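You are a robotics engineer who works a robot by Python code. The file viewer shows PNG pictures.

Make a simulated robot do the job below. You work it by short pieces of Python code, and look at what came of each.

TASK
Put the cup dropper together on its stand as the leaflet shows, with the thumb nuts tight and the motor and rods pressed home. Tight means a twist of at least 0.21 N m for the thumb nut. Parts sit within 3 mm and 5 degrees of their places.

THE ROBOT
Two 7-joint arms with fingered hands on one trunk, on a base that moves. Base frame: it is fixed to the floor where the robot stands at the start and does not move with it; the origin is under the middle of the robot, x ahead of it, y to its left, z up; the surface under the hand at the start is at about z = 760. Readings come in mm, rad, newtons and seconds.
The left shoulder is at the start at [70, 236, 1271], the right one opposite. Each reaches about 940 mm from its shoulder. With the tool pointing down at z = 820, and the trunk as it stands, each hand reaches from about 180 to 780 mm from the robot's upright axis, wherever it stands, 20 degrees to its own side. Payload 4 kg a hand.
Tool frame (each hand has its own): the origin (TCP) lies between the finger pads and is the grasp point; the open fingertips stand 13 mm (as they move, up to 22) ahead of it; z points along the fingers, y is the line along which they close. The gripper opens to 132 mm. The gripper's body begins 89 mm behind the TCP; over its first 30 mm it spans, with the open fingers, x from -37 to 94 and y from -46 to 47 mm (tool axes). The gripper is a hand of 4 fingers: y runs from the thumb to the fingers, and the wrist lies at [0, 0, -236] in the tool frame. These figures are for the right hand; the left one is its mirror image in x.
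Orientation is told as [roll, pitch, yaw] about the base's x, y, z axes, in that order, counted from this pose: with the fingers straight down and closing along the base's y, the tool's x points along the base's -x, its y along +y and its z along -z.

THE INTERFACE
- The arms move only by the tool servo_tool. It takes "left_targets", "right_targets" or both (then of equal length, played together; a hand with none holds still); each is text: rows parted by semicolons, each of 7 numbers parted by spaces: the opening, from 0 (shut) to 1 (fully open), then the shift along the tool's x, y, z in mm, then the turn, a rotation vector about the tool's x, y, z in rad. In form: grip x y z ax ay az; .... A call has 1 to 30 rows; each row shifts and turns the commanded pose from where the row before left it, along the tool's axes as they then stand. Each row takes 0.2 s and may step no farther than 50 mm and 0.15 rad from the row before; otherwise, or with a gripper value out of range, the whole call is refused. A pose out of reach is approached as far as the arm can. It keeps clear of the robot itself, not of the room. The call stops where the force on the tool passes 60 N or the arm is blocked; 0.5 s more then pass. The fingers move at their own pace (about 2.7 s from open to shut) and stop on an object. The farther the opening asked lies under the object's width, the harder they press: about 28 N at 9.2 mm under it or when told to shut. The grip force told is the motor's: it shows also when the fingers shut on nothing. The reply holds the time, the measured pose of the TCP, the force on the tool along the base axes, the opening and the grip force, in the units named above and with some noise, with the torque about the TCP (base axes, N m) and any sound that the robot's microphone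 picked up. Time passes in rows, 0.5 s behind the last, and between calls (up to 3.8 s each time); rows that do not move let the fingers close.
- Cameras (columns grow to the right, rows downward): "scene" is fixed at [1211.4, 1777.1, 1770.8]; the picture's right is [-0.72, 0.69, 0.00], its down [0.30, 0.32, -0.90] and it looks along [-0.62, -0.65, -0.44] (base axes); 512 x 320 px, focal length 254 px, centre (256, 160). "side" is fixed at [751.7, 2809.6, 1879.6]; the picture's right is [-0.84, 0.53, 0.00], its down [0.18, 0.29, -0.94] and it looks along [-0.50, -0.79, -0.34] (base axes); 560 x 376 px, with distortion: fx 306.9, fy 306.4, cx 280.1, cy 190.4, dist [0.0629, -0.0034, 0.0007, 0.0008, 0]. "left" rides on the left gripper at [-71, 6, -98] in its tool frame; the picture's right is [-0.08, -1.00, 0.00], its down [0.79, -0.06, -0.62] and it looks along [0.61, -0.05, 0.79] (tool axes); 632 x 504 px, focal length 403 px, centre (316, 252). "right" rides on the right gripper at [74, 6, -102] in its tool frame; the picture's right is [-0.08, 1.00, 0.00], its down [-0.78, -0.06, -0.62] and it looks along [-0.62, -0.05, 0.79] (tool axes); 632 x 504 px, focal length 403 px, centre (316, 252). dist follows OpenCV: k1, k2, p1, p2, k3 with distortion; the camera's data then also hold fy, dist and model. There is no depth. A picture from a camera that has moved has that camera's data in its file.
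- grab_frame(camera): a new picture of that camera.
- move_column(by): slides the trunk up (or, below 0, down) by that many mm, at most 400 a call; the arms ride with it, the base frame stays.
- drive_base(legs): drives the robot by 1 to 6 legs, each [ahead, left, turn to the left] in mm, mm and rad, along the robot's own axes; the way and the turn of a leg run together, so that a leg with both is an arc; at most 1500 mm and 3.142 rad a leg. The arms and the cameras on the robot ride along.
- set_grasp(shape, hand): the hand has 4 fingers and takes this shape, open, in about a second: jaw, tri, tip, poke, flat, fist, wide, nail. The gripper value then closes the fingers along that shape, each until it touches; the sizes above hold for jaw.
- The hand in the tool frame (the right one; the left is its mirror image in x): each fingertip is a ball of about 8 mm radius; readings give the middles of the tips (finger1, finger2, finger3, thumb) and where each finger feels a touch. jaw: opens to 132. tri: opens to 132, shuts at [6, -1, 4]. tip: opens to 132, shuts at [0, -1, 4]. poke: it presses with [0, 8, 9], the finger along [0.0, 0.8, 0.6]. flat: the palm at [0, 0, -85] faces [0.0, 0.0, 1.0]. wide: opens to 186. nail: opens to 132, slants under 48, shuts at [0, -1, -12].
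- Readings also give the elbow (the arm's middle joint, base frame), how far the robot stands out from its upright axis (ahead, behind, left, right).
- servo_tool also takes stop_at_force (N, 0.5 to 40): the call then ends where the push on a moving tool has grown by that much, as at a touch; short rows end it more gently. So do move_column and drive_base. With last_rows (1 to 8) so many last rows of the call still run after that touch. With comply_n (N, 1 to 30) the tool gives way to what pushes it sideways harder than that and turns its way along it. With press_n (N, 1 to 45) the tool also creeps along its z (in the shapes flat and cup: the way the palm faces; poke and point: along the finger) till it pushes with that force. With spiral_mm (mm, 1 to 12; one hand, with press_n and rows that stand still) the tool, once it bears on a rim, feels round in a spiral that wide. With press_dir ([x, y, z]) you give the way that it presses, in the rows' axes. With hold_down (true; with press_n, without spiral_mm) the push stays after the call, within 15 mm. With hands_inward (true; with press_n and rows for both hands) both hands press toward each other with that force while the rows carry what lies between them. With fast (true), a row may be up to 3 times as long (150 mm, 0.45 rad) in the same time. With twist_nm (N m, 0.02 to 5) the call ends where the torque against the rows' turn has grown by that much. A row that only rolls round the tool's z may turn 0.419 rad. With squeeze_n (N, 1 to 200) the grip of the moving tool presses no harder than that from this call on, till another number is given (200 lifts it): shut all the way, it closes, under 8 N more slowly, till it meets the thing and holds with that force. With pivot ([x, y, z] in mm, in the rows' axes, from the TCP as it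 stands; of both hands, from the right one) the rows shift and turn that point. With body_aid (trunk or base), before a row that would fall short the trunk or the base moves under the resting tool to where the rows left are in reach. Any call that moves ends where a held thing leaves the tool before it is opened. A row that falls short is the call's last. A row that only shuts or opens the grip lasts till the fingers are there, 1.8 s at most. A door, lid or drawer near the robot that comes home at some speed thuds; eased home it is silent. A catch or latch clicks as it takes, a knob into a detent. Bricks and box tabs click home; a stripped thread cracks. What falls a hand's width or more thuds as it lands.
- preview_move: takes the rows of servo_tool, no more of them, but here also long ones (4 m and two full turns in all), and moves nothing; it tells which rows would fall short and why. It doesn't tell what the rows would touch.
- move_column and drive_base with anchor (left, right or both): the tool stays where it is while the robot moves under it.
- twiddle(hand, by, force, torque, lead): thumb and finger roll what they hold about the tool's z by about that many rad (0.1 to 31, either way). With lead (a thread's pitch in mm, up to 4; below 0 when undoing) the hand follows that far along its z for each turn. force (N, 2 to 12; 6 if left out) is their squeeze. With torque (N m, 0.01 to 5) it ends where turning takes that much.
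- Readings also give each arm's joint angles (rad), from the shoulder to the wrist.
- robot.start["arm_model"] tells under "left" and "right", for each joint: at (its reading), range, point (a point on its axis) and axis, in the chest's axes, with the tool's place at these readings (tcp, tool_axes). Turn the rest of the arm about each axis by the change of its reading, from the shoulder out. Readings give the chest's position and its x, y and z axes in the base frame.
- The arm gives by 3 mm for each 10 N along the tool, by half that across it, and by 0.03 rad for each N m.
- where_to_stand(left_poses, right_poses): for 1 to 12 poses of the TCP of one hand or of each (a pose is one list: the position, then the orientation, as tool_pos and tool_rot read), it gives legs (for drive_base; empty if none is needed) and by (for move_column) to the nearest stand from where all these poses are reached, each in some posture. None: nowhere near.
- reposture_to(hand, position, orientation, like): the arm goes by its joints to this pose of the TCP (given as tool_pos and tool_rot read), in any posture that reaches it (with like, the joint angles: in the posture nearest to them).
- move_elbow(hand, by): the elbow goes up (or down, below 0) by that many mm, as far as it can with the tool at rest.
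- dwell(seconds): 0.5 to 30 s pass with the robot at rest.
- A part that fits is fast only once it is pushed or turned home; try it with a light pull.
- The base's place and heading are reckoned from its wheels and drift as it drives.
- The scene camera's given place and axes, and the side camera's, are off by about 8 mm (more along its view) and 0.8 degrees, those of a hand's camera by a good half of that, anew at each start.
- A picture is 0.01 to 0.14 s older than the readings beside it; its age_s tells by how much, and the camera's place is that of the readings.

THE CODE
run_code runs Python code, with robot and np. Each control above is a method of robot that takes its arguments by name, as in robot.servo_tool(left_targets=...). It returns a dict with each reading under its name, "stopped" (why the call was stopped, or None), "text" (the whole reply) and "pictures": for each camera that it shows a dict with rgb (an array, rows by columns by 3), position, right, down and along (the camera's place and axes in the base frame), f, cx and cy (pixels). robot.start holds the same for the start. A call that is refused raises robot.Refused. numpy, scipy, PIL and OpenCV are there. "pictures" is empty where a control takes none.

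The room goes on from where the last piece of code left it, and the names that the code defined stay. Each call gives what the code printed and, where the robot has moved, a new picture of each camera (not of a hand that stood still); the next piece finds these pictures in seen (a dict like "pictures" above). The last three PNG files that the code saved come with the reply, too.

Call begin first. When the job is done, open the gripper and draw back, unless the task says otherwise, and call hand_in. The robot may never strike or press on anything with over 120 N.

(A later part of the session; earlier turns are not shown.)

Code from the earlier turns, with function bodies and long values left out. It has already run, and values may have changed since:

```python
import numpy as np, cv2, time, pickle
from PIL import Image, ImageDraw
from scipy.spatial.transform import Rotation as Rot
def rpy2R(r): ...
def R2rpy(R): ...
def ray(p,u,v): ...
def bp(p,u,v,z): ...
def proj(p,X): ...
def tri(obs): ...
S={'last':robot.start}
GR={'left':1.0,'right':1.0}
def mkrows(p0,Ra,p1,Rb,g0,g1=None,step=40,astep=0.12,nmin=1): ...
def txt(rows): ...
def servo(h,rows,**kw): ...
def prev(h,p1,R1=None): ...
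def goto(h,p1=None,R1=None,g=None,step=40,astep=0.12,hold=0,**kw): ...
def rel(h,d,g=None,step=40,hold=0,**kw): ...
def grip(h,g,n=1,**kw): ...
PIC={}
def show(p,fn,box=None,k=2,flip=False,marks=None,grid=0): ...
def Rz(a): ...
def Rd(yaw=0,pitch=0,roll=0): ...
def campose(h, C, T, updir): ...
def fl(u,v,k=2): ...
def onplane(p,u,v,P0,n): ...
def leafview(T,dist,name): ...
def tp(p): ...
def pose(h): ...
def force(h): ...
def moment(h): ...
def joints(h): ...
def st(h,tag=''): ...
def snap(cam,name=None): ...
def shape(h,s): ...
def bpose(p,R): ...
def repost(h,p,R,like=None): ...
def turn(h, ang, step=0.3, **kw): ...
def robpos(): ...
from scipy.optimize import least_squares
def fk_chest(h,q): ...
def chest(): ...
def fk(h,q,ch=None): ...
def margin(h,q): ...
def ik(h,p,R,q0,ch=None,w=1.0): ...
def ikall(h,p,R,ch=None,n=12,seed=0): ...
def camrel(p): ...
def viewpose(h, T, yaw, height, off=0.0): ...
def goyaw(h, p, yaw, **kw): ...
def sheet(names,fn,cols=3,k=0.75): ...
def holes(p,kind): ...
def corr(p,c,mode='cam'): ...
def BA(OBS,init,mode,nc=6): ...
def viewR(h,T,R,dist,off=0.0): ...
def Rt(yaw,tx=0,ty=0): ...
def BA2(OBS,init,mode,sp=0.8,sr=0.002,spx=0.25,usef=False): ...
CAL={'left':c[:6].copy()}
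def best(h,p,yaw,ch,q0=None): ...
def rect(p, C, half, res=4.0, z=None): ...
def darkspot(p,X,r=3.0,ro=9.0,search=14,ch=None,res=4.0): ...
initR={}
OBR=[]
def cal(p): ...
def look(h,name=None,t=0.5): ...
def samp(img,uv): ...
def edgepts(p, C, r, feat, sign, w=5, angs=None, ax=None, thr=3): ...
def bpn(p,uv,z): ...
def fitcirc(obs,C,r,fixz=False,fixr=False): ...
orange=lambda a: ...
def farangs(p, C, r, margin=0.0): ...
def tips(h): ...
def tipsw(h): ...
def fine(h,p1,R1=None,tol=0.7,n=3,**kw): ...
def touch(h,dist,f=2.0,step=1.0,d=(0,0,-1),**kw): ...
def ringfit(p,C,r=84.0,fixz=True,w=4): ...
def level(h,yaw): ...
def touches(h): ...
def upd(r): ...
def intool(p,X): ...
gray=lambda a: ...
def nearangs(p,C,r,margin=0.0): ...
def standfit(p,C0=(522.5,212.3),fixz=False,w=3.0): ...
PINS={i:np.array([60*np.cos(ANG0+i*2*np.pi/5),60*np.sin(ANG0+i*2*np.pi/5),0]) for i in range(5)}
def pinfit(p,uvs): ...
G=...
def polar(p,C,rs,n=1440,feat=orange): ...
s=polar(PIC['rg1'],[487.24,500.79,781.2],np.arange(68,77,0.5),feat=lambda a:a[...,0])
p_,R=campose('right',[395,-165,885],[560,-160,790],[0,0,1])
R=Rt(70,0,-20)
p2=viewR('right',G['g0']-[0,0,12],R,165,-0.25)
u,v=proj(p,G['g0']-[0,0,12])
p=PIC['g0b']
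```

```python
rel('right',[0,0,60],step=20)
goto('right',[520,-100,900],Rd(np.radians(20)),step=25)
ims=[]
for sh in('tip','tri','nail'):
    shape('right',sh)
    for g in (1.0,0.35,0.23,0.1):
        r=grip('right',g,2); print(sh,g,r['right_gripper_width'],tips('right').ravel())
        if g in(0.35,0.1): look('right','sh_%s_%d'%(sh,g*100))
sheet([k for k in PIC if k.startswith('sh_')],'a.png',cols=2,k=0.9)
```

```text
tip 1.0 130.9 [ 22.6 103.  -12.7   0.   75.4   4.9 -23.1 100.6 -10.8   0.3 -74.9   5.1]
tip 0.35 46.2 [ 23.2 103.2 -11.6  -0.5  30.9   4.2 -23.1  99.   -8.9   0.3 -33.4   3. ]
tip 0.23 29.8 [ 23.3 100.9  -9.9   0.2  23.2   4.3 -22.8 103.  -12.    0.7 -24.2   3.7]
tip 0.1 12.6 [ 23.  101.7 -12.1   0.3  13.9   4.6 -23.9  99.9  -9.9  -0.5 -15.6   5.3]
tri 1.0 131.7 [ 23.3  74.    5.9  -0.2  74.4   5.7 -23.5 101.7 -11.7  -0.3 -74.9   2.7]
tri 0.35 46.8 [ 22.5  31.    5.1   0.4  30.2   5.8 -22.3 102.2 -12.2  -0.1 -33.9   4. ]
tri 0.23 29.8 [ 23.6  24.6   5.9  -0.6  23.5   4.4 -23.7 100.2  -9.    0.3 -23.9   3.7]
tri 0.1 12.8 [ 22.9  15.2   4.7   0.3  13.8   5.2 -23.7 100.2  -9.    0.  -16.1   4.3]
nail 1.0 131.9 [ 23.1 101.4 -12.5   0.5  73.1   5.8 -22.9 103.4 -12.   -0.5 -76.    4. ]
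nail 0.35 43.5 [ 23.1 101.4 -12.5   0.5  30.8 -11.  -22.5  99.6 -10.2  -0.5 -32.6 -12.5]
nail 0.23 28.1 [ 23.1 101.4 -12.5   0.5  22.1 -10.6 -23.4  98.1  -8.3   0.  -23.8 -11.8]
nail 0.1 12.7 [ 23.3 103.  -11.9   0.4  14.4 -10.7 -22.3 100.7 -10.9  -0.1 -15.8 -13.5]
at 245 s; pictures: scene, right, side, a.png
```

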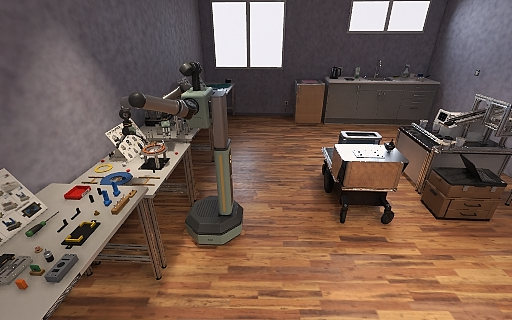

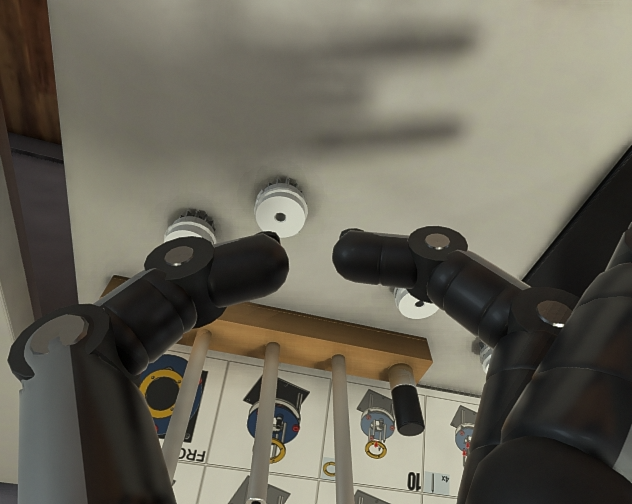

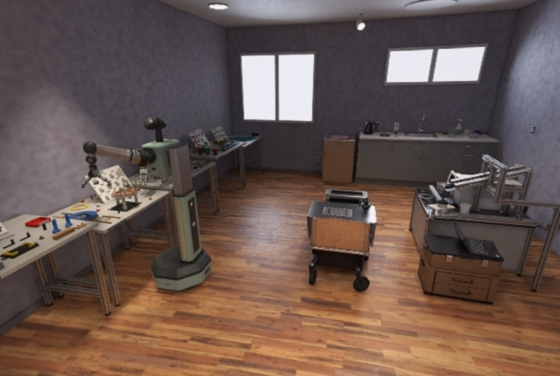

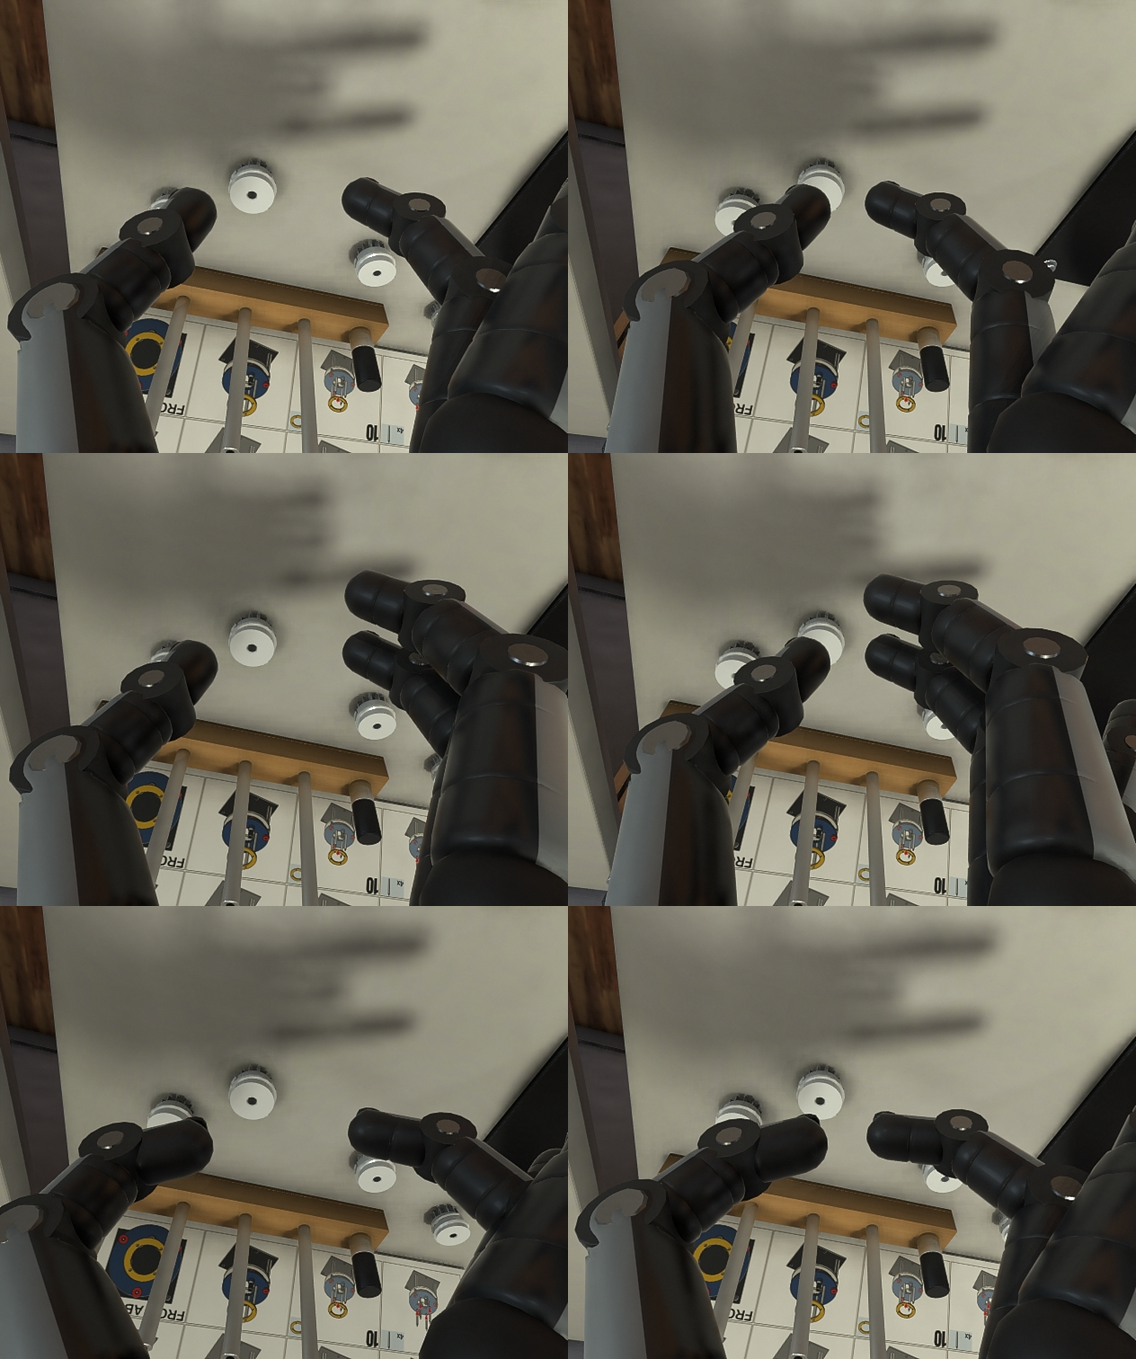

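```python
def toolplane(p,u,v,x):
    o,d=ray(p,u,v);t,R=p['tool'];o=R.T@(o-t);d=R.T@d;return o+d*(x-o[0])/d[0]
p=PIC['sh_tip_35']
for n,(u,v) in dict(f1=(420,205),f2=(488,277),t1=(150,231),t2=(44,303)).items(): print(n,toolplane(p,u/0.9,v/0.9,10))
p=PIC['sh_tip_10']
for n,(u,v) in dict(f1=(940-568,205),f2=(1016-568,271),t1=(764-568,222),t2=(668-568,286)).items(): print(n,toolplane(p,u/0.9,v/0.9,10))
def unwrap(p,C,r,z0,z1,res=8,n=1080):
    a=np.radians(np.arange(n)*360/n);z=np.arange(z1,z0,-1/res)
    P_=np.stack([C[0]+r*np.cos(a)[None]+0*z[:,None],C[1]+r*np.sin(a)[None]+0*z[:,None],z[:,None]+0*a[None]],-1)
    uv=proj(p,P_)-0.5
    im=cv2.remap(p['rgb'],uv[...,0].astype(np.float32),uv[...,1].astype(np.float32),cv2.INTER_CUBIC)
    vis=((p['position'][0]-C[0])*np.cos(a)+(p['position'][1]-C[1])*np.sin(a))>r
    im[:,~vis]//=4
    return im
def holefit(p,C,r=3.5,feat=gray,w=1.6,fixz=True):
    C=np.array(C,float)
    for it in range(3):
        uv,a=edgepts(p,C,r,feat,1,w=w if it==0 else 1.0,thr=4,angs=np.arange(0,360,10))
        C,rr,e=fitcirc([(p,uv)],C,r,fixz=True)
    return C,rr,e
rows=[]
for k,g in (('g0b',[589,-102,787.6]),('g0c',[589,-102,787.6]),('g0b',G['g1']),('g0a',G['g1'])):
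    p=PIC[k]; d=darkspot(p,np.array(g,float)); C,rr,e=holefit(p,d[1]); print(k,d[1],C,rr,e)
    rows.append(np.vstack([unwrap(p,C,15,772,790)[:,:],unwrap(p,C,14,757,772)]))
im=Image.fromarray(np.vstack(rows)); d=ImageDraw.Draw(im)
for a in range(0,360,30): d.text((a*3,0),str(a),fill=(255,0,0)); d.line([(a*3,10),(a*3,20)],fill=(255,0,0))
im.save('a.png')
```

```text
f1 [ 10.    44.04 -13.09]
f2 [ 10.    51.14 -43.98]
t1 [ 10.   -38.97 -18.38]
t2 [ 10.   -57.99 -45.32]
f1 [ 10.    29.69 -11.6 ]
f2 [ 10.    42.63 -41.36]
t1 [ 10.   -25.34 -15.14]
t2 [ 10.   -45.63 -40.45]
g0b [ 587.09 -102.25  787.6 ] [ 586.87 -102.37  787.6 ] 3.1419954105405674 0.07564845372908557
g0c [ 589.39 -101.67  787.6 ] [ 589.29 -101.93  787.6 ] 3.227470031108525 0.06245746823143006
g0b [ 629.15 -157.22  787.6 ] [ 629.   -157.18  787.6 ] 3.2443530784503722 0.09056799844342955
g0a [ 629.79 -156.83  787.6 ] [ 629.65 -156.84  787.6 ] 3.246411256196831 0.05034036404929454
at 245 s; pictures: a.png
```

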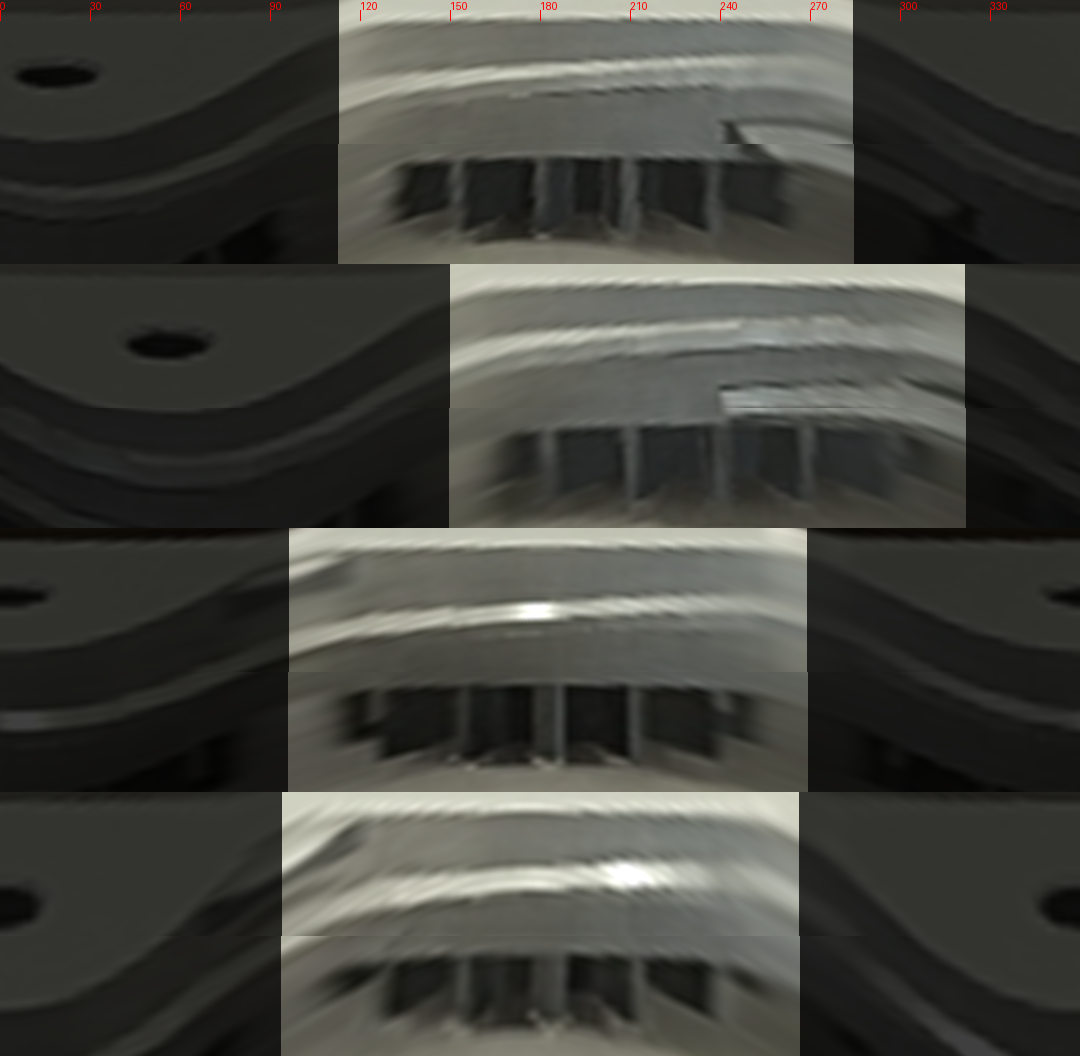

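```python
OBR2=list(OBR); initR2=dict(initR); initR2['g0n']=np.array([589,-102,787.6])
for k in('g1','g2','g3','g4'): initR2[k]=G[k]
for nm,keys in {'g0a':['g0','g1'],'g0b':['g0n','g1'],'g0c':['g0n','g2','g3'],'sh_nail_35':['g0n','g2','g3'],}.items():
    for k in keys:
        d=darkspot(PIC[nm],initR2[k],search=8)
        if d: OBR2.append((nm,k,*d[0]))
c,E,X,res,sd,cost=BA2(OBR2,initR2,'tool'); print(c[:3],np.degrees(c[3:6]),'sd',sd[:3],'rms',res.std(),'cost',cost,X)
print('old',CAL['right'][:3],np.degrees(CAL['right'][3:]))
for n in('g0a','g0b','g0c','sh_nail_35'): print(n,E[n][:3])
lib6=r'''
def handcaps(h,shp,w):
    m=1 if h=='right' else -1; caps=[]
    def chain(pts,rs):
        for a,b,ra,rb in zip(pts[:-1],pts[1:],rs[:-1],rs[1:]):
            for s in np.linspace(0,1,6): caps.append([*(np.array(a)+(np.array(b)-np.array(a))*s),ra+(rb-ra)*s])
    dz=-15 if shp=='nail' and w<48 else 0
    act=lambda x:chain([(x,w/2+7.5,4.5+dz),(x,min(w/2+22,w*0.33+34),-12.5+dz*0.4),(x,39+0.27*w+(8 if dz else 0),-42),(x,36,-95)],[8,11,12.5,13])
    idle=lambda x:chain([(x,103,-11),(x,93,-32),(x,73,-56),(x,36,-95)],[8,11,12.5,13])
    act(0)
    (act if shp in('jaw','tri') else idle)(23*m); (act if shp=='jaw' else idle)(-23*m)
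    chain([(0,-w/2-9,4+dz),(0,-w/2-17.5-(8 if dz else 0),-16.5+dz*0.4),(0,-min(41+0.37*w,72)-(6 if dz else 0),-42),(0,-25,-100)],[8,11,14,16])
    for x in(-22,0,22):
        for y in(-28,0,28):
            for z in(-105,-125): caps.append([x,y,z,19])
    chain([(40*m,6,-110),(78*m,6,-108)],[20,22])
    chain([(0,0,-150),(0,0,-236)],[42,48])
    return np.array(caps)
ENV={}
def d_cyl(P,c,r,z0,z1):
    a=np.hypot(P[:,0]-c[0],P[:,1]-c[1])-r;b=np.maximum(z0-P[:,2],P[:,2]-z1)
    return np.where((a>0)|(b>0),np.hypot(np.maximum(a,0),np.maximum(b,0)),np.maximum(a,b))
def d_box(P,lo,hi):
    q=np.maximum(np.array(lo)-P,P-np.array(hi));return np.linalg.norm(np.maximum(q,0),axis=1)+np.minimum(q.max(1),0)
def d_slab(P,a,b,y0,y1):
    a=np.array(a,float);b=np.array(b,float);Q=P[:,[0,2]];t=np.clip((Q-a)@(b-a)/((b-a)@(b-a)),0,1)
    return np.hypot(np.linalg.norm(Q-a-t[:,None]*(b-a),axis=1),np.maximum(np.maximum(y0-P[:,1],P[:,1]-y1),0))-2
def clear_pts(P,r,skip=()):
    out=[]
    for k,(fn,*a) in ENV.items():
        if k not in skip: out.append((round(float((fn(P,*a)-r).min()),1),k))
    return sorted(out)
def clear(h,shp,w,p,R,skip=()):
    c=handcaps(h,shp,w);return clear_pts(c[:,:3]@R.T+np.array(p),c[:,3],skip)
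'''
open('lib6.py','w').write(lib6); exec(lib6)
SC=np.array([522.4,212.4])
ENV['plate']=(d_cyl,SC,108,886,900); ENV['ring']=(d_cyl,SC,84,886,906)
ENV['legs']=(d_cyl,SC,105,760,890)
for i,a in enumerate((0,120,240)): ENV['stud%d'%i]=(d_cyl,SC+97*np.array([np.cos(np.radians(a)),np.sin(np.radians(a))]),4,895,947)
for i in range(5): ENV['pin%d'%i]=(d_cyl,SC+PINS[i][:2],3,895,920)
ENV['leaflet']=(d_slab,(778,760),(916,1024),-215,200); ENV['prop']=(d_slab,(957,760),(870,940),-120,115)
ENV['wall']=(d_box,(1072,-2000,0),(1200,2000,3000)); ENV['table']=(d_box,(355,-250,700),(1045,660,759))
ENV['rtable']=(d_box,(300,-1500,700),(1060,-290,800)); ENV['rstuff']=(d_box,(300,-1500,700),(1060,-370,1000))
ENV['rack']=(d_box,(695,-200,760),(745,65,786)); ENV['motor']=(d_cyl,(721,38),13,760,845)
for i in range(4): ENV['rod%d'%i]=(d_cyl,(721,-15-52*i),6,760,920)
G['g0']=np.array([589,-102,787.])
for k,v in G.items(): ENV[k]=(d_cyl,v[:2].copy(),16,760,788)
for k in G:
    h='left' if k=='g4' else 'right'
    print(k,[(yw,clear(h,'tip',46,G[k]+[0,0,-2],Rd(np.radians(yw)),skip=(k,'table'))[0][0]) for yw in range(-120,240,30)])
```

```text
[-0.88  0.17 -4.95] [-0.16  0.17  0.01] sd [0.61 0.95 1.2 ] rms 0.0697159350156923 cost 11.989865371476242 {'g0': array([ 515.47, -165.7 ,  786.99]), 'g0n': array([ 589.52, -101.85,  787.24]), 'g1': array([ 631.95, -157.55,  787.1 ]), 'g2': array([637.89,  17.8 , 787.14]), 'g3': array([689.16, 122.52, 787.26]), 'g4': array([780.44, 269.05, 786.76]), 'n0': array([414.73,  16.75, 774.69])}
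old [-1.12  0.15 -4.51] [-0.16  0.25 -0.11]
g0a [ 0.28 -0.06  0.56]
g0b [ 0.36 -0.24  0.41]
g0c [-0.07 -0.12 -0.24]
sh_nail_35 [-0.36  0.44 -0.56]
g0 [(-120, 3.3), (-90, 2.4), (-60, 3.3), (-30, 4.5), (0, 8.7), (30, 8.2), (60, 12.6), (90, 30.1), (120, 48.8), (150, 40.5), (180, 18.8), (210, 3.0)]
g1 [(-120, -8.0), (-90, -8.1), (-60, -5.0), (-30, 2.6), (0, 19.0), (30, 3.4), (60, 8.7), (90, 13.8), (120, 19.7), (150, 10.9), (180, -14.6), (210, -9.1)]
g2 [(-120, -7.6), (-90, -21.4), (-60, -23.1), (-30, 1.4), (0, 6.8), (30, 11.8), (60, 13.4), (90, 5.4), (120, 7.3), (150, -6.0), (180, -0.7), (210, -0.1)]
g3 [(-120, -3.1), (-90, -5.1), (-60, -3.1), (-30, -18.5), (0, -8.2), (30, -17.4), (60, -25.2), (90, -20.9), (120, 19.9), (150, 1.4), (180, -15.2), (210, -15.4)]
g4 [(-120, 0.6), (-90, 30.8), (-60, -1.9), (-30, 10.7), (0, 15.9), (30, 2.8), (60, 26.0), (90, 37.0), (120, 44.9), (150, 34.0), (180, -10.7), (210, -11.7)]
at 245 s; pictures: none, as the robot has not moved
```

```python
CAL['right']=c[:6].copy()
for i in range(5): ENV['pg%d'%i]=(d_cyl,SC+PINS[i][:2],16,895,924)
for i in range(5):
    print(i,[(yw,int(clear('right','tip',44,[*(SC+PINS[i][:2]),922],Rd(np.radians(yw)),skip=('pg%d'%i,'pin%d'%i,'ring','plate'))[0][0])) for yw in range(-120,240,15)])
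for i in range(5): del ENV['pg%d'%i]
def recal(p): return corr(p,CAL[p['hand']],'tool')
def gearsheet(items,fn):
    rows=[]
    for k,g in items:
        p=recal(PIC[k]) if isinstance(k,str) else k; d=darkspot(p,np.array(g,float),search=8); C=d[1] if d else np.array(g)
        rows.append(np.vstack([unwrap(p,C,14.7,C[2]-16,C[2]+1,res=6),unwrap(p,C,14,C[2]-29,C[2]-16,res=6)]))
    im=Image.fromarray(np.vstack(rows)); d=ImageDraw.Draw(im)
    for j in range(len(rows)):
      for a in range(0,360,30): d.text((a*3,j*180),str(a),fill=(255,0,0)); d.line([(a*3,j*180+165),(a*3,j*180+178)],fill=(255,0,0))
    im.save(fn)
G['g0']=X['g0n']; 
for k in('g1','g2','g3','g4'): G[k]=X[k]
gearsheet([('sh_nail_35',G['g2']),('g0c',G['g2']),('st2',G['g2']),('st1',G['g3']),('r6',G['g3']),('st3',G['g3'])],'a.png')
gearsheet([('ct2',G['g4']),('cl5',G['g4']),('cl1',G['g4']),('cl6',G['g4']),('st1',G['g4'])],'b.png')
```

```text
0 [(-120, 5), (-105, -3), (-90, -12), (-75, -4), (-60, 5), (-45, 10), (-30, 9), (-15, 13), (0, 18), (15, 9), (30, 4), (45, 4), (60, 1), (75, -4), (90, -13), (105, -4), (120, 1), (135, 4), (150, 4), (165, 9), (180, 18), (195, 13), (210, 9), (225, 10)]
1 [(-120, -1), (-105, -1), (-90, 12), (-75, 9), (-60, 10), (-45, 16), (-30, 19), (-15, 19), (0, 19), (15, 13), (30, 9), (45, 10), (60, 9), (75, 10), (90, 7), (105, 4), (120, 3), (135, 1), (150, 1), (165, 1), (180, 4), (195, 1), (210, 3), (225, -5)]
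2 [(-120, 1), (-105, 1), (-90, 1), (-75, 4), (-60, 5), (-45, 12), (-30, 9), (-15, -2), (0, -12), (15, -3), (30, 9), (45, 19), (60, 19), (75, 19), (90, 12), (105, 9), (120, 10), (135, 16), (150, 8), (165, -3), (180, -10), (195, -3), (210, 1), (225, 1)]
3 [(-120, 5), (-105, 4), (-90, 1), (-75, 2), (-60, 1), (-45, 1), (-30, 1), (-15, -3), (0, -10), (15, -3), (30, 8), (45, 16), (60, 10), (75, 9), (90, 12), (105, 19), (120, 19), (135, 19), (150, 9), (165, -2), (180, -12), (195, -3), (210, 9), (225, 12)]
4 [(-120, 10), (-105, 9), (-90, 12), (-75, -1), (-60, -1), (-45, -6), (-30, 3), (-15, 1), (0, 4), (15, 1), (30, 1), (45, 1), (60, 3), (75, 4), (90, 8), (105, 9), (120, 10), (135, 10), (150, 9), (165, 13), (180, 19), (195, 19), (210, 19), (225, 16)]
at 245 s; pictures: a.png, b.png
```

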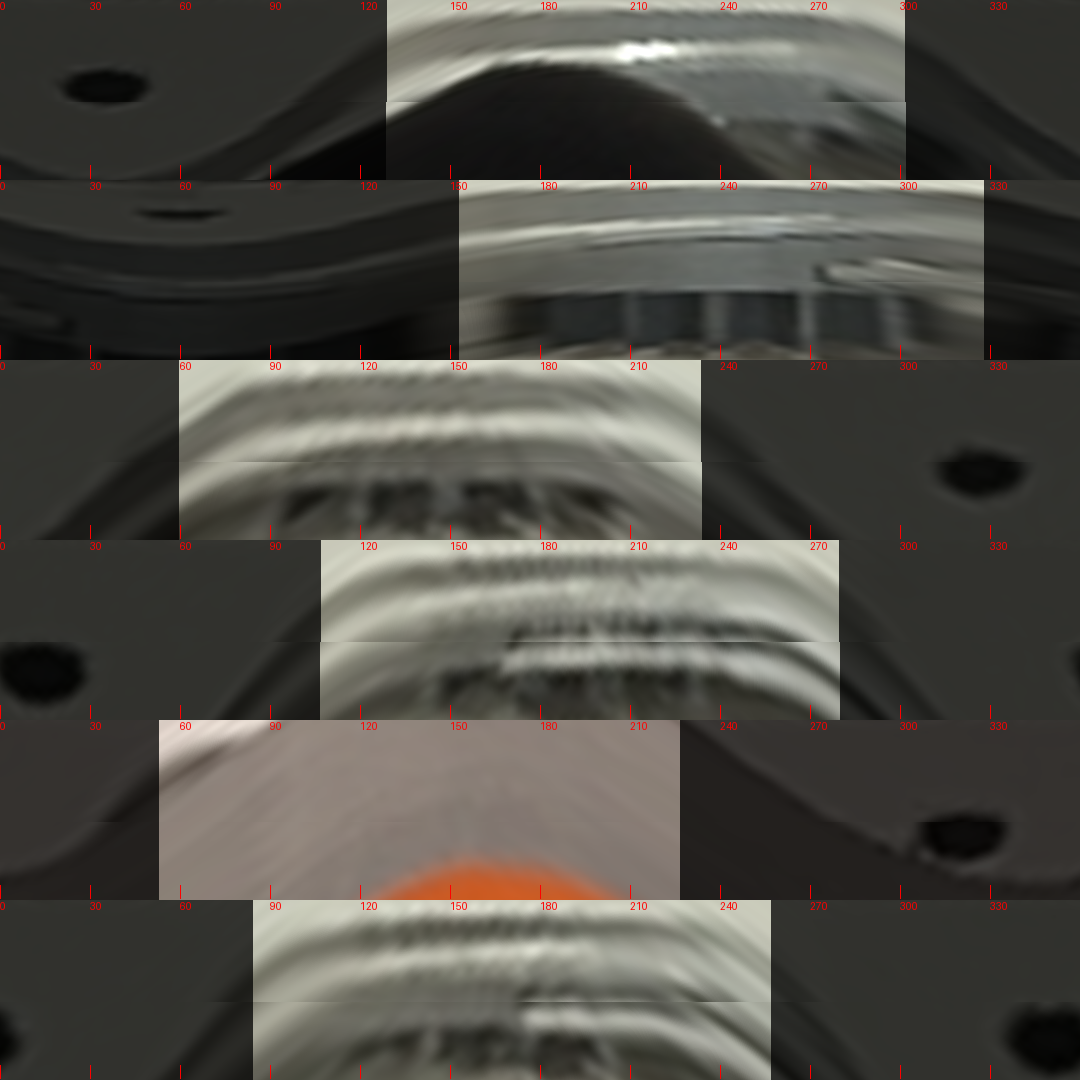

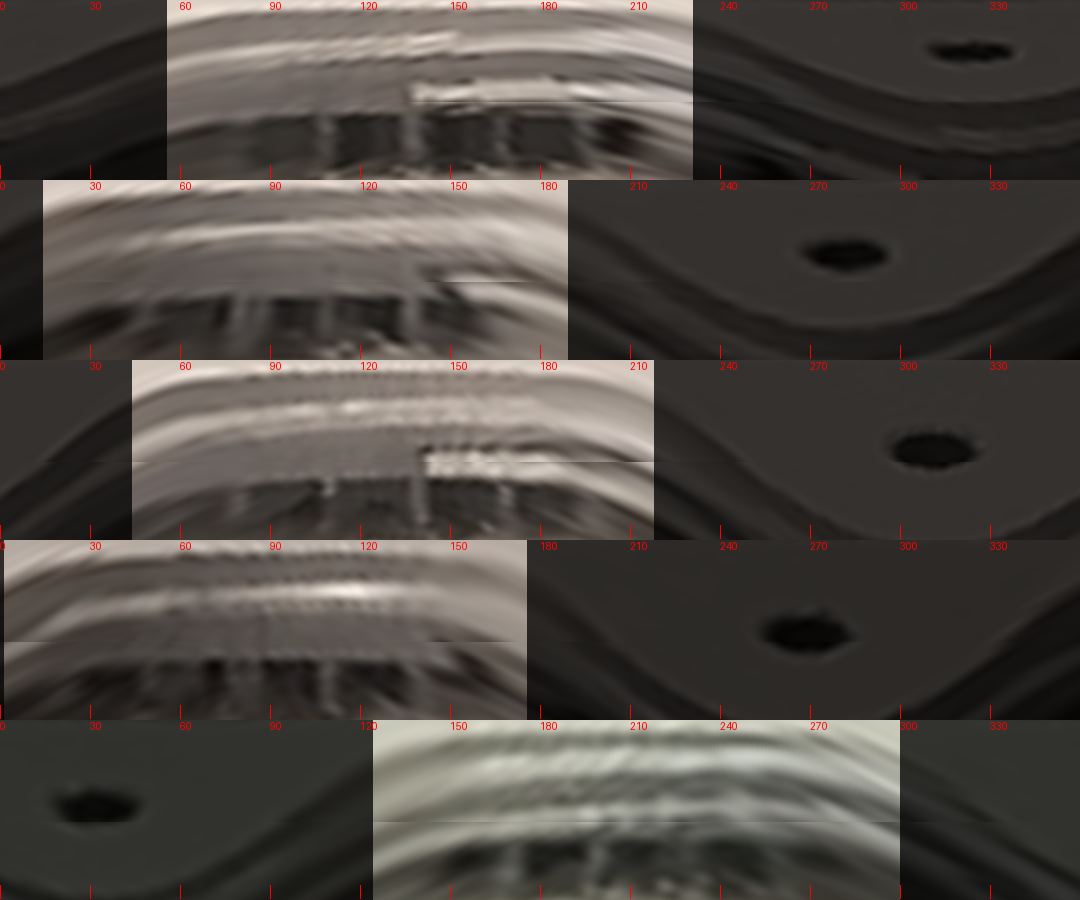

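```python
SHP={'left':'wide','right':'nail'}
def shape(h,s):
    r=upd(robot.set_grasp(shape=s,hand=h)); GR[h]=1.0; SHP[h]=s; return r
def width(h): return S['last'][h+'_gripper_width']
def pathclear(h,p1,R1,skip=(),w=None):
    p0,Ra=pose(h);rv=Rot.from_matrix(Ra.T@R1).as_rotvec();n=int(max(3,np.linalg.norm(np.array(p1)-p0)/8,np.linalg.norm(rv)/0.07))
    return min(clear(h,SHP[h],width(h) if w is None else w,p0+(np.array(p1)-p0)*s,Ra@Rot.from_rotvec(rv*s).as_matrix(),skip)[0] for s in np.linspace(0,1,n))
def sgoto(h,p1,yaw=None,R1=None,minc=3,skip=(),step=30,**kw):
    # checked move; yaw in degrees, turning the way that the wrist's range allows
    p1=np.array(p1,float);p0,Ra=pose(h);legs=[]
    if R1 is None:
        y0=np.degrees(R2rpy(Ra)[2]); d=0 if yaw is None else (yaw-y0+180)%360-180
        sg=1 if h=='left' else -1
        if abs(joints(h)[6]+sg*np.radians(d))>2.9: d-=360*np.sign(d)
        if abs(d)>150: legs.append(((p0+p1)/2,Rd(np.radians(y0+d/2))))
        R1=Rd(np.radians(y0+d))
    legs.append((p1,R1))
    for p,R in legs:
        c=pathclear(h,p,R,skip)
        if c[0]<minc: raise RuntimeError('clearance %s'%(c,))
        r=goto(h,p,R,step=step,**kw)
        if r['stopped']: raise RuntimeError(r['stopped'])
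    e=np.linalg.norm(pose(h)[0]-p1)
    if e>6: print('OFF BY',e,joints(h)); print(r['text'].split('\n')[-2:])
    return r
def findhole(p,X,r=3.2,search=10,feat=gray,ch=None):
    d=darkspot(p,np.array(X,float),r=r-0.3,ro=r+6,search=search,ch=ch)
    if d is None: return None
    C,rr,e=holefit(p,d[1],r=r,feat=feat); return C,rr,e
def crop(p,X,fn,half=90,k=5,marks=None,flip=False):
    u,v=proj(p,X); return show(p,fn,k=k,box=(u-half,v-half*0.85,u+half,v+half*0.85),marks=None if marks is None else proj(p,np.array(marks)),flip=flip,grid=0 if flip else 20)
def circ(C,r,n=24): a=np.arange(n)*2*np.pi/n; return np.array(C)+r*np.stack([np.cos(a),np.sin(a),0*a],1)
def approach_gear(h,k,yaw,ztop=787.1,zsafe=970):
    p0,_=pose(h)
    if p0[2]<zsafe-3: sgoto(h,[p0[0],p0[1],zsafe])
    sgoto(h,[*G[k][:2],zsafe],yaw); sgoto(h,[*G[k][:2],ztop+35],yaw,skip=(k,))
    p=look(h,k+'_h'); f=findhole(p,[*G[k][:2],ztop]); print('hover',f)
    if f is None: return None
    t,R=p['tool']; d=f[0]-t-R@[0,-0.7,0]; G[k]=f[0]; ENV[k]=(d_cyl,f[0][:2].copy(),16,760,788)
    rel(h,[d[0],d[1],0]); r=rel(h,[0,0,d[2]-1.5],step=5,stop_at_force=3)
    p=look(h,k+'_d'); f=findhole(p,f[0],search=6); print('down',f,'in tool',intool(p,f[0])); st(h)
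    return p,f
shape('right','tip'); grip('right',0.35,2)
p,f=approach_gear('right','g0',135)
gearsheet([(PIC['g0_h'],f[0]),(p,f[0])],'a.png')
```

```text
hover (array([ 589.26, -104.2 ,  787.1 ]), np.float64(3.553712980697472), np.float64(0.07604629948686137))
down (array([ 589.21, -101.71,  787.1 ]), np.float64(3.40438121164661), np.float64(0.08671332560111633)) in tool [-2.38 -1.52 -0.4 ]
 r t 260.1 p [ 589.8 -104.5  786.7] rpy(deg) [  0.1   0.1 134.9] F [ 0.1  0.4 -0.4] M [ 0.02 -0.02 -0.01] w 46.6 ff 0.0 stop None
at 260 s; pictures: scene, right, side, a.png
```

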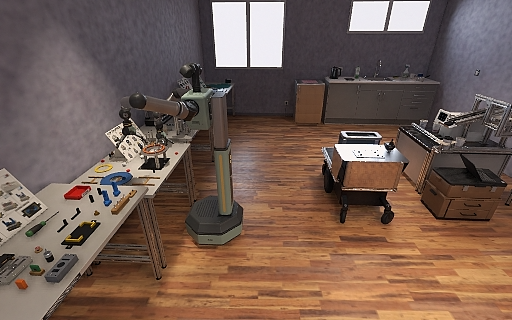

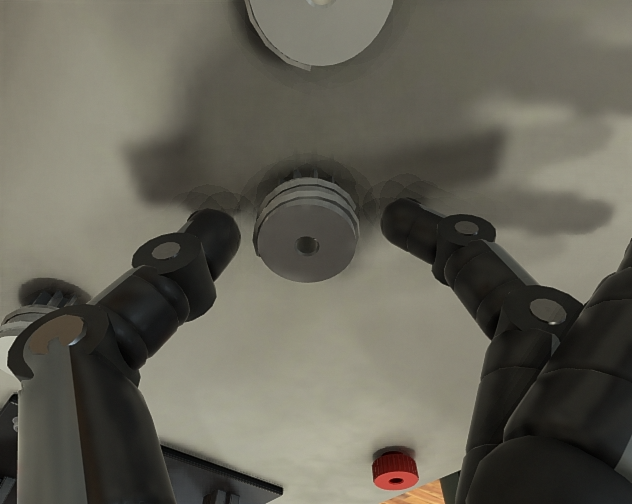

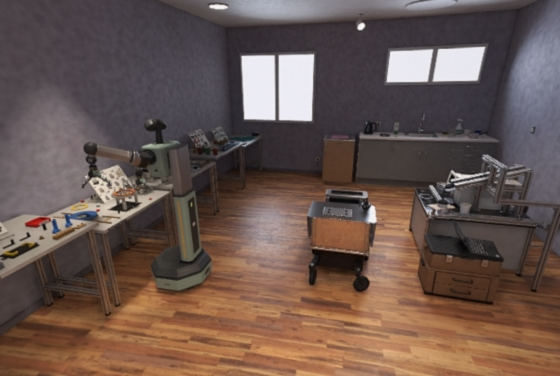

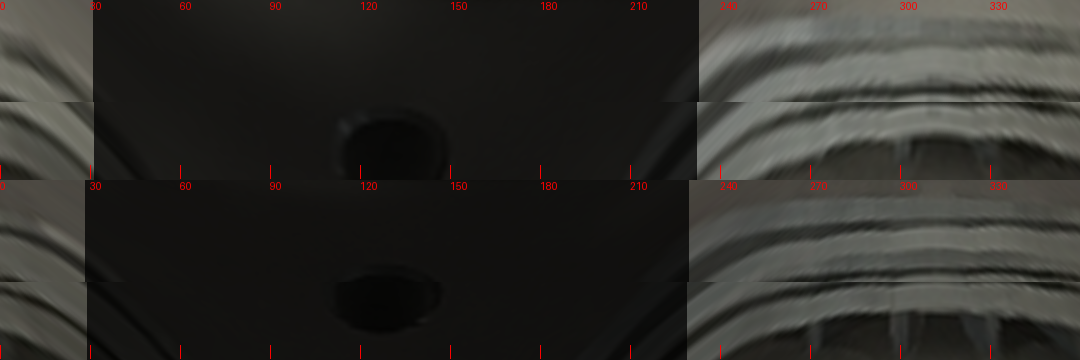

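```python
def discfit(p,C,r=14.0,fixz=True,feat=gray,hole=3.5,w=2.0):
    # top disc of a turned part: outer edge (any sign) and hole edge together
    C=np.array(C,float)
    for it in range(4):
        uv,a=edgepts(p,C,r,feat,0,w=w if it<1 else 0.9,thr=2,angs=np.arange(0,360,4))
        obs=[(uv,r)]
        if hole: obs.append((edgepts(p,C,hole,feat,0,w=w*0.7 if it<1 else 0.8,thr=2,angs=np.arange(0,360,10))[0],hole))
        f=lambda x:np.concatenate([np.linalg.norm(bpn(p,uv,C[2] if fixz else x[2])[:,:2]-x[:2],axis=1)-rr for uv,rr in obs])
        s=least_squares(f,C,loss='cauchy',f_scale=0.15); C=np.array([s.x[0],s.x[1],C[2] if fixz else s.x[2]])
    return C,np.median(np.abs(s.fun))
for k in('g0_h','g0_d'):
    p=PIC[k]
    C=f[0]
    for rr in(13.75,14,14.25,14.5): print(k,rr,discfit(p,C,rr),discfit(p,C,rr,fixz=False))
C,_=discfit(PIC['g0_d'],f[0],14); crop(PIC['g0_d'],C,'a.png',half=80,k=6,marks=np.vstack([circ(C,14),circ(C,3.5,12)]))
C,_=discfit(PIC['g0_h'],f[0],14); crop(PIC['g0_h'],C,'b.png',half=80,k=6,marks=np.vstack([circ(C,14),circ(C,3.5,12)]))
```

```text
g0_h 13.75 (array([ 588.01, -101.96,  787.1 ]), np.float64(0.1737238295537158)) (array([ 589.2 , -103.56,  790.75]), np.float64(0.21996775815506453))
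g0_h 14 (array([ 588. , -102. ,  787.1]), np.float64(0.1981571725982647)) (array([ 594.63, -109.61,  802.13]), np.float64(0.061209544752027334))
g0_h 14.25 (array([ 588.01, -102.06,  787.1 ]), np.float64(0.24289982373757546)) (array([ 594.34, -109.44,  801.17]), np.float64(0.11021590650774371))
g0_h 14.5 (array([ 588.46, -102.5 ,  787.1 ]), np.float64(0.29401718618072215)) (array([ 593.56, -108.6 ,  799.04]), np.float64(0.13241455627871979))
g0_d 13.75 (array([ 589.12, -101.74,  787.1 ]), np.float64(0.13764424162499367)) (array([ 594.08, -108.59,  798.21]), np.float64(0.21442063771779418))
g0_d 14 (array([ 589.11, -101.79,  787.1 ]), np.float64(0.11861415117738439)) (array([ 595.28, -109.26,  800.56]), np.float64(0.05561872982726257))
g0_d 14.25 (array([ 589.12, -101.83,  787.1 ]), np.float64(0.18168186380655293)) (array([ 594.54, -108.32,  799.01]), np.float64(0.09192855654653975))
g0_d 14.5 (array([ 589.16, -101.91,  787.1 ]), np.float64(0.19073696998114897)) (array([ 593.76, -107.35,  797.36]), np.float64(0.09336218293178788))
at 260 s; pictures: a.png, b.png
```

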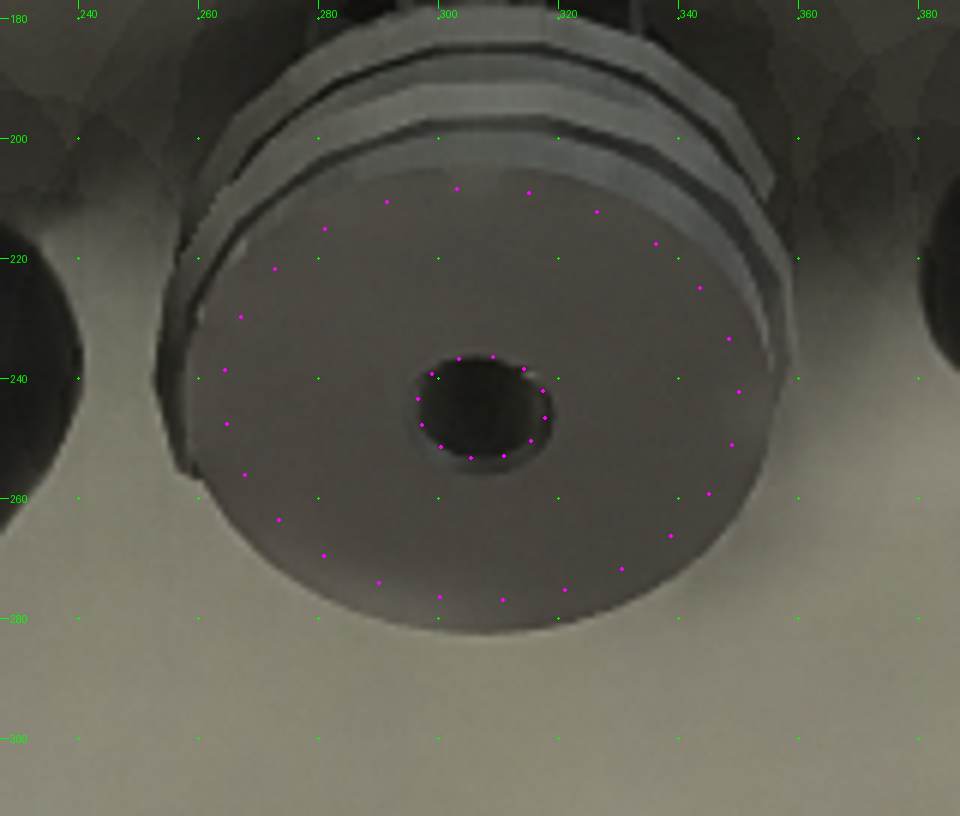

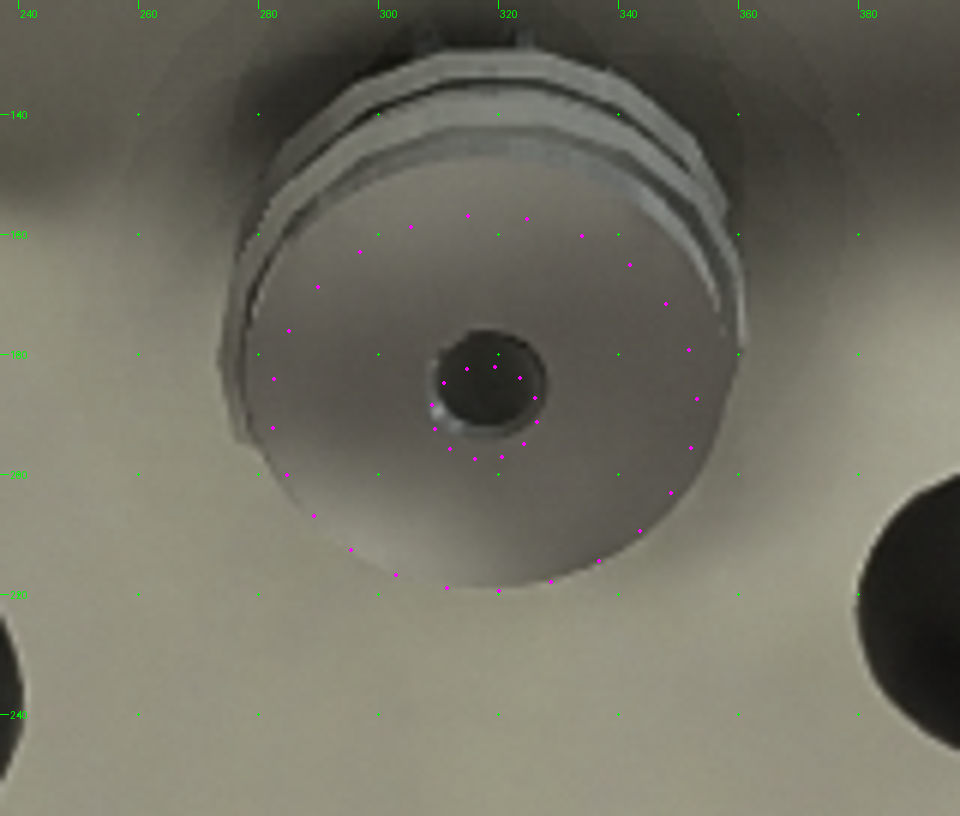

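```python
for k,C in(('g0_h',[589.3,-104.2,787.1]),('g0_d',f[0])):
    p=PIC[k]
    for rr in(15.8,16): 
        Cf,e=discfit(p,C,rr,fixz=False,hole=0); print(k,rr,discfit(p,C,rr,hole=0),Cf,e,intool(p,Cf))
C,_=discfit(PIC['g0_d'],f[0],16,fixz=False,hole=0); crop(PIC['g0_d'],C,'a.png',half=80,k=6,marks=np.vstack([circ(C,16),circ(C,4,12)]))
```

```text
g0_h 15.8 (array([ 589.26, -103.56,  787.1 ]), np.float64(0.09084465130083252)) [ 591.78 -106.35  792.56] 0.14505643205995433 [ 3.44  2.59 29.65]
g0_h 16 (array([ 589.29, -103.74,  787.1 ]), np.float64(0.18943737517852632)) [ 592.04 -106.06  792.41] 0.15731929445927406 [ 3.42  2.2  29.79]
g0_d 15.8 (array([ 588.64, -101.12,  787.1 ]), np.float64(0.2682306869868043)) [ 593.56 -106.56  794.97] 0.1966486500801059 [ 4.13 -1.17 -8.27]
g0_d 16 (array([ 588.86, -101.18,  787.1 ]), np.float64(0.10016340246659716)) [ 593.   -105.86  793.77] 0.19345048090413464 [ 3.24 -1.27 -7.07]
at 260 s; pictures: a.png
```

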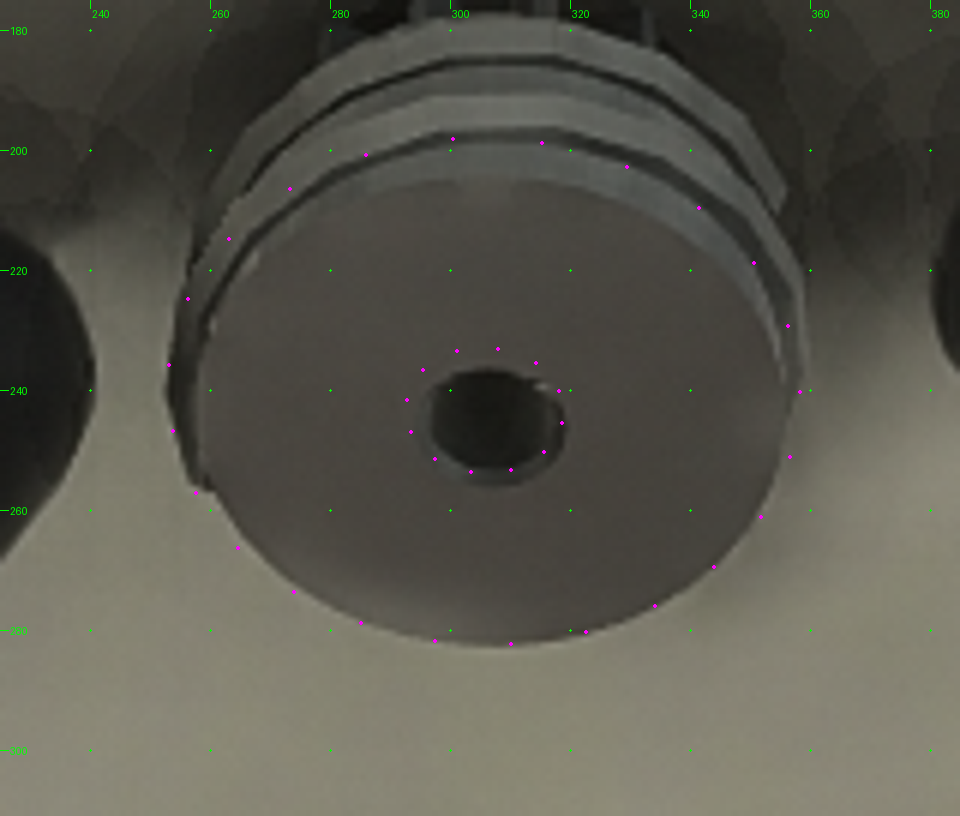

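```python
def gearfit(p,C,r=16.0,hole=3.9):
    C=np.array(C,float)
    for it in range(3):
        fa=np.degrees(np.arctan2(*(C-p['position'])[1::-1]))
        uv,a=edgepts(p,C,r,gray,0,w=1.8 if it<1 else 0.9,thr=2,angs=fa+np.arange(-60,61,3))
        uh,a=edgepts(p,C,hole,gray,1,w=1.5 if it<1 else 0.8,thr=2,angs=fa+np.r_[np.arange(110,251,5)])
        f=lambda x:np.concatenate([np.linalg.norm(bpn(p,q,C[2])[:,:2]-x,axis=1)-rr for q,rr in((uv,r),(uh,hole))])
        s=least_squares(f,C[:2],loss='cauchy',f_scale=0.2); C[:2]=s.x
    return C,round(float(np.median(np.abs(s.fun))),2)
def center(h,X,fit,y0=-0.7,tol=0.6,n=3):
    for i in range(n):
        p=look(h); X,e=fit(p,X); o=intool(p,X); print('  off',o,e)
        if abs(o[0])<tol and abs(o[1]-y0)<1.0: break
        d=p['tool'][1]@[o[0],o[1]-y0,0]; rel(h,d,hold=1)
    return p,X,o
p,C,o=center('right',[588.9,-101.3,787.1],gearfit)
r=grip('right',0.1,4,squeeze_n=8); st('right'); print(tips('right')[[1,3]].ravel(),touches('right'))
p=look('right'); C1,e=gearfit(p,p['tool'][0]+p['tool'][1]@o); print(intool(p,C1),e); crop(p,C1,'a.png',half=120,k=4)
r=rel('right',[0,0,30],step=6); st('right'); print(tips('right')[[1,3]].ravel(),touches('right'))
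p=look('right'); C2,e=gearfit(p,p['tool'][0]+p['tool'][1]@o); print(intool(p,C2),e); crop(p,C2,'b.png',half=120,k=4,marks=np.vstack([circ(C2,16),circ(C2,3.9,12)]))
```

```text
off [-3.1  -1.64 -0.3 ] 0.08
  off [ 0.31  0.22 -3.3 ] 0.23
 r t 263.5 p [ 588.4 -101.6  783.7] rpy(deg) [  0.1   0.1 134.9] F [ 0.2 -0.9 -0.1] M [ 0.01  0.01 -0.01] w 29.3 ff 7.7 stop None
[  0.4  20.3   5.7  -0.4 -25.2   3.1] [None, [0.1, 16.7, 4.8], None, [0.0, -18.2, 3.2]]
[ 2.22 -0.58 -3.3 ] 0.1
 r t 265.4 p [ 585.8 -101.2  815.7] rpy(deg) [  0.1   0.1 134.9] F [ 0.4 -0.2  0.8] M [0. 0. 0.] w 29.0 ff 7.9 stop None
[  0.4  20.3   5.7  -0.4 -25.2   3.1] [None, [-0.2, 16.0, 5.1], None, [-0.4, -17.6, 2.4]]
[ 2.38 -0.82 -3.3 ] 0.12
at 266 s; pictures: scene, right, side, a.png, b.png
```

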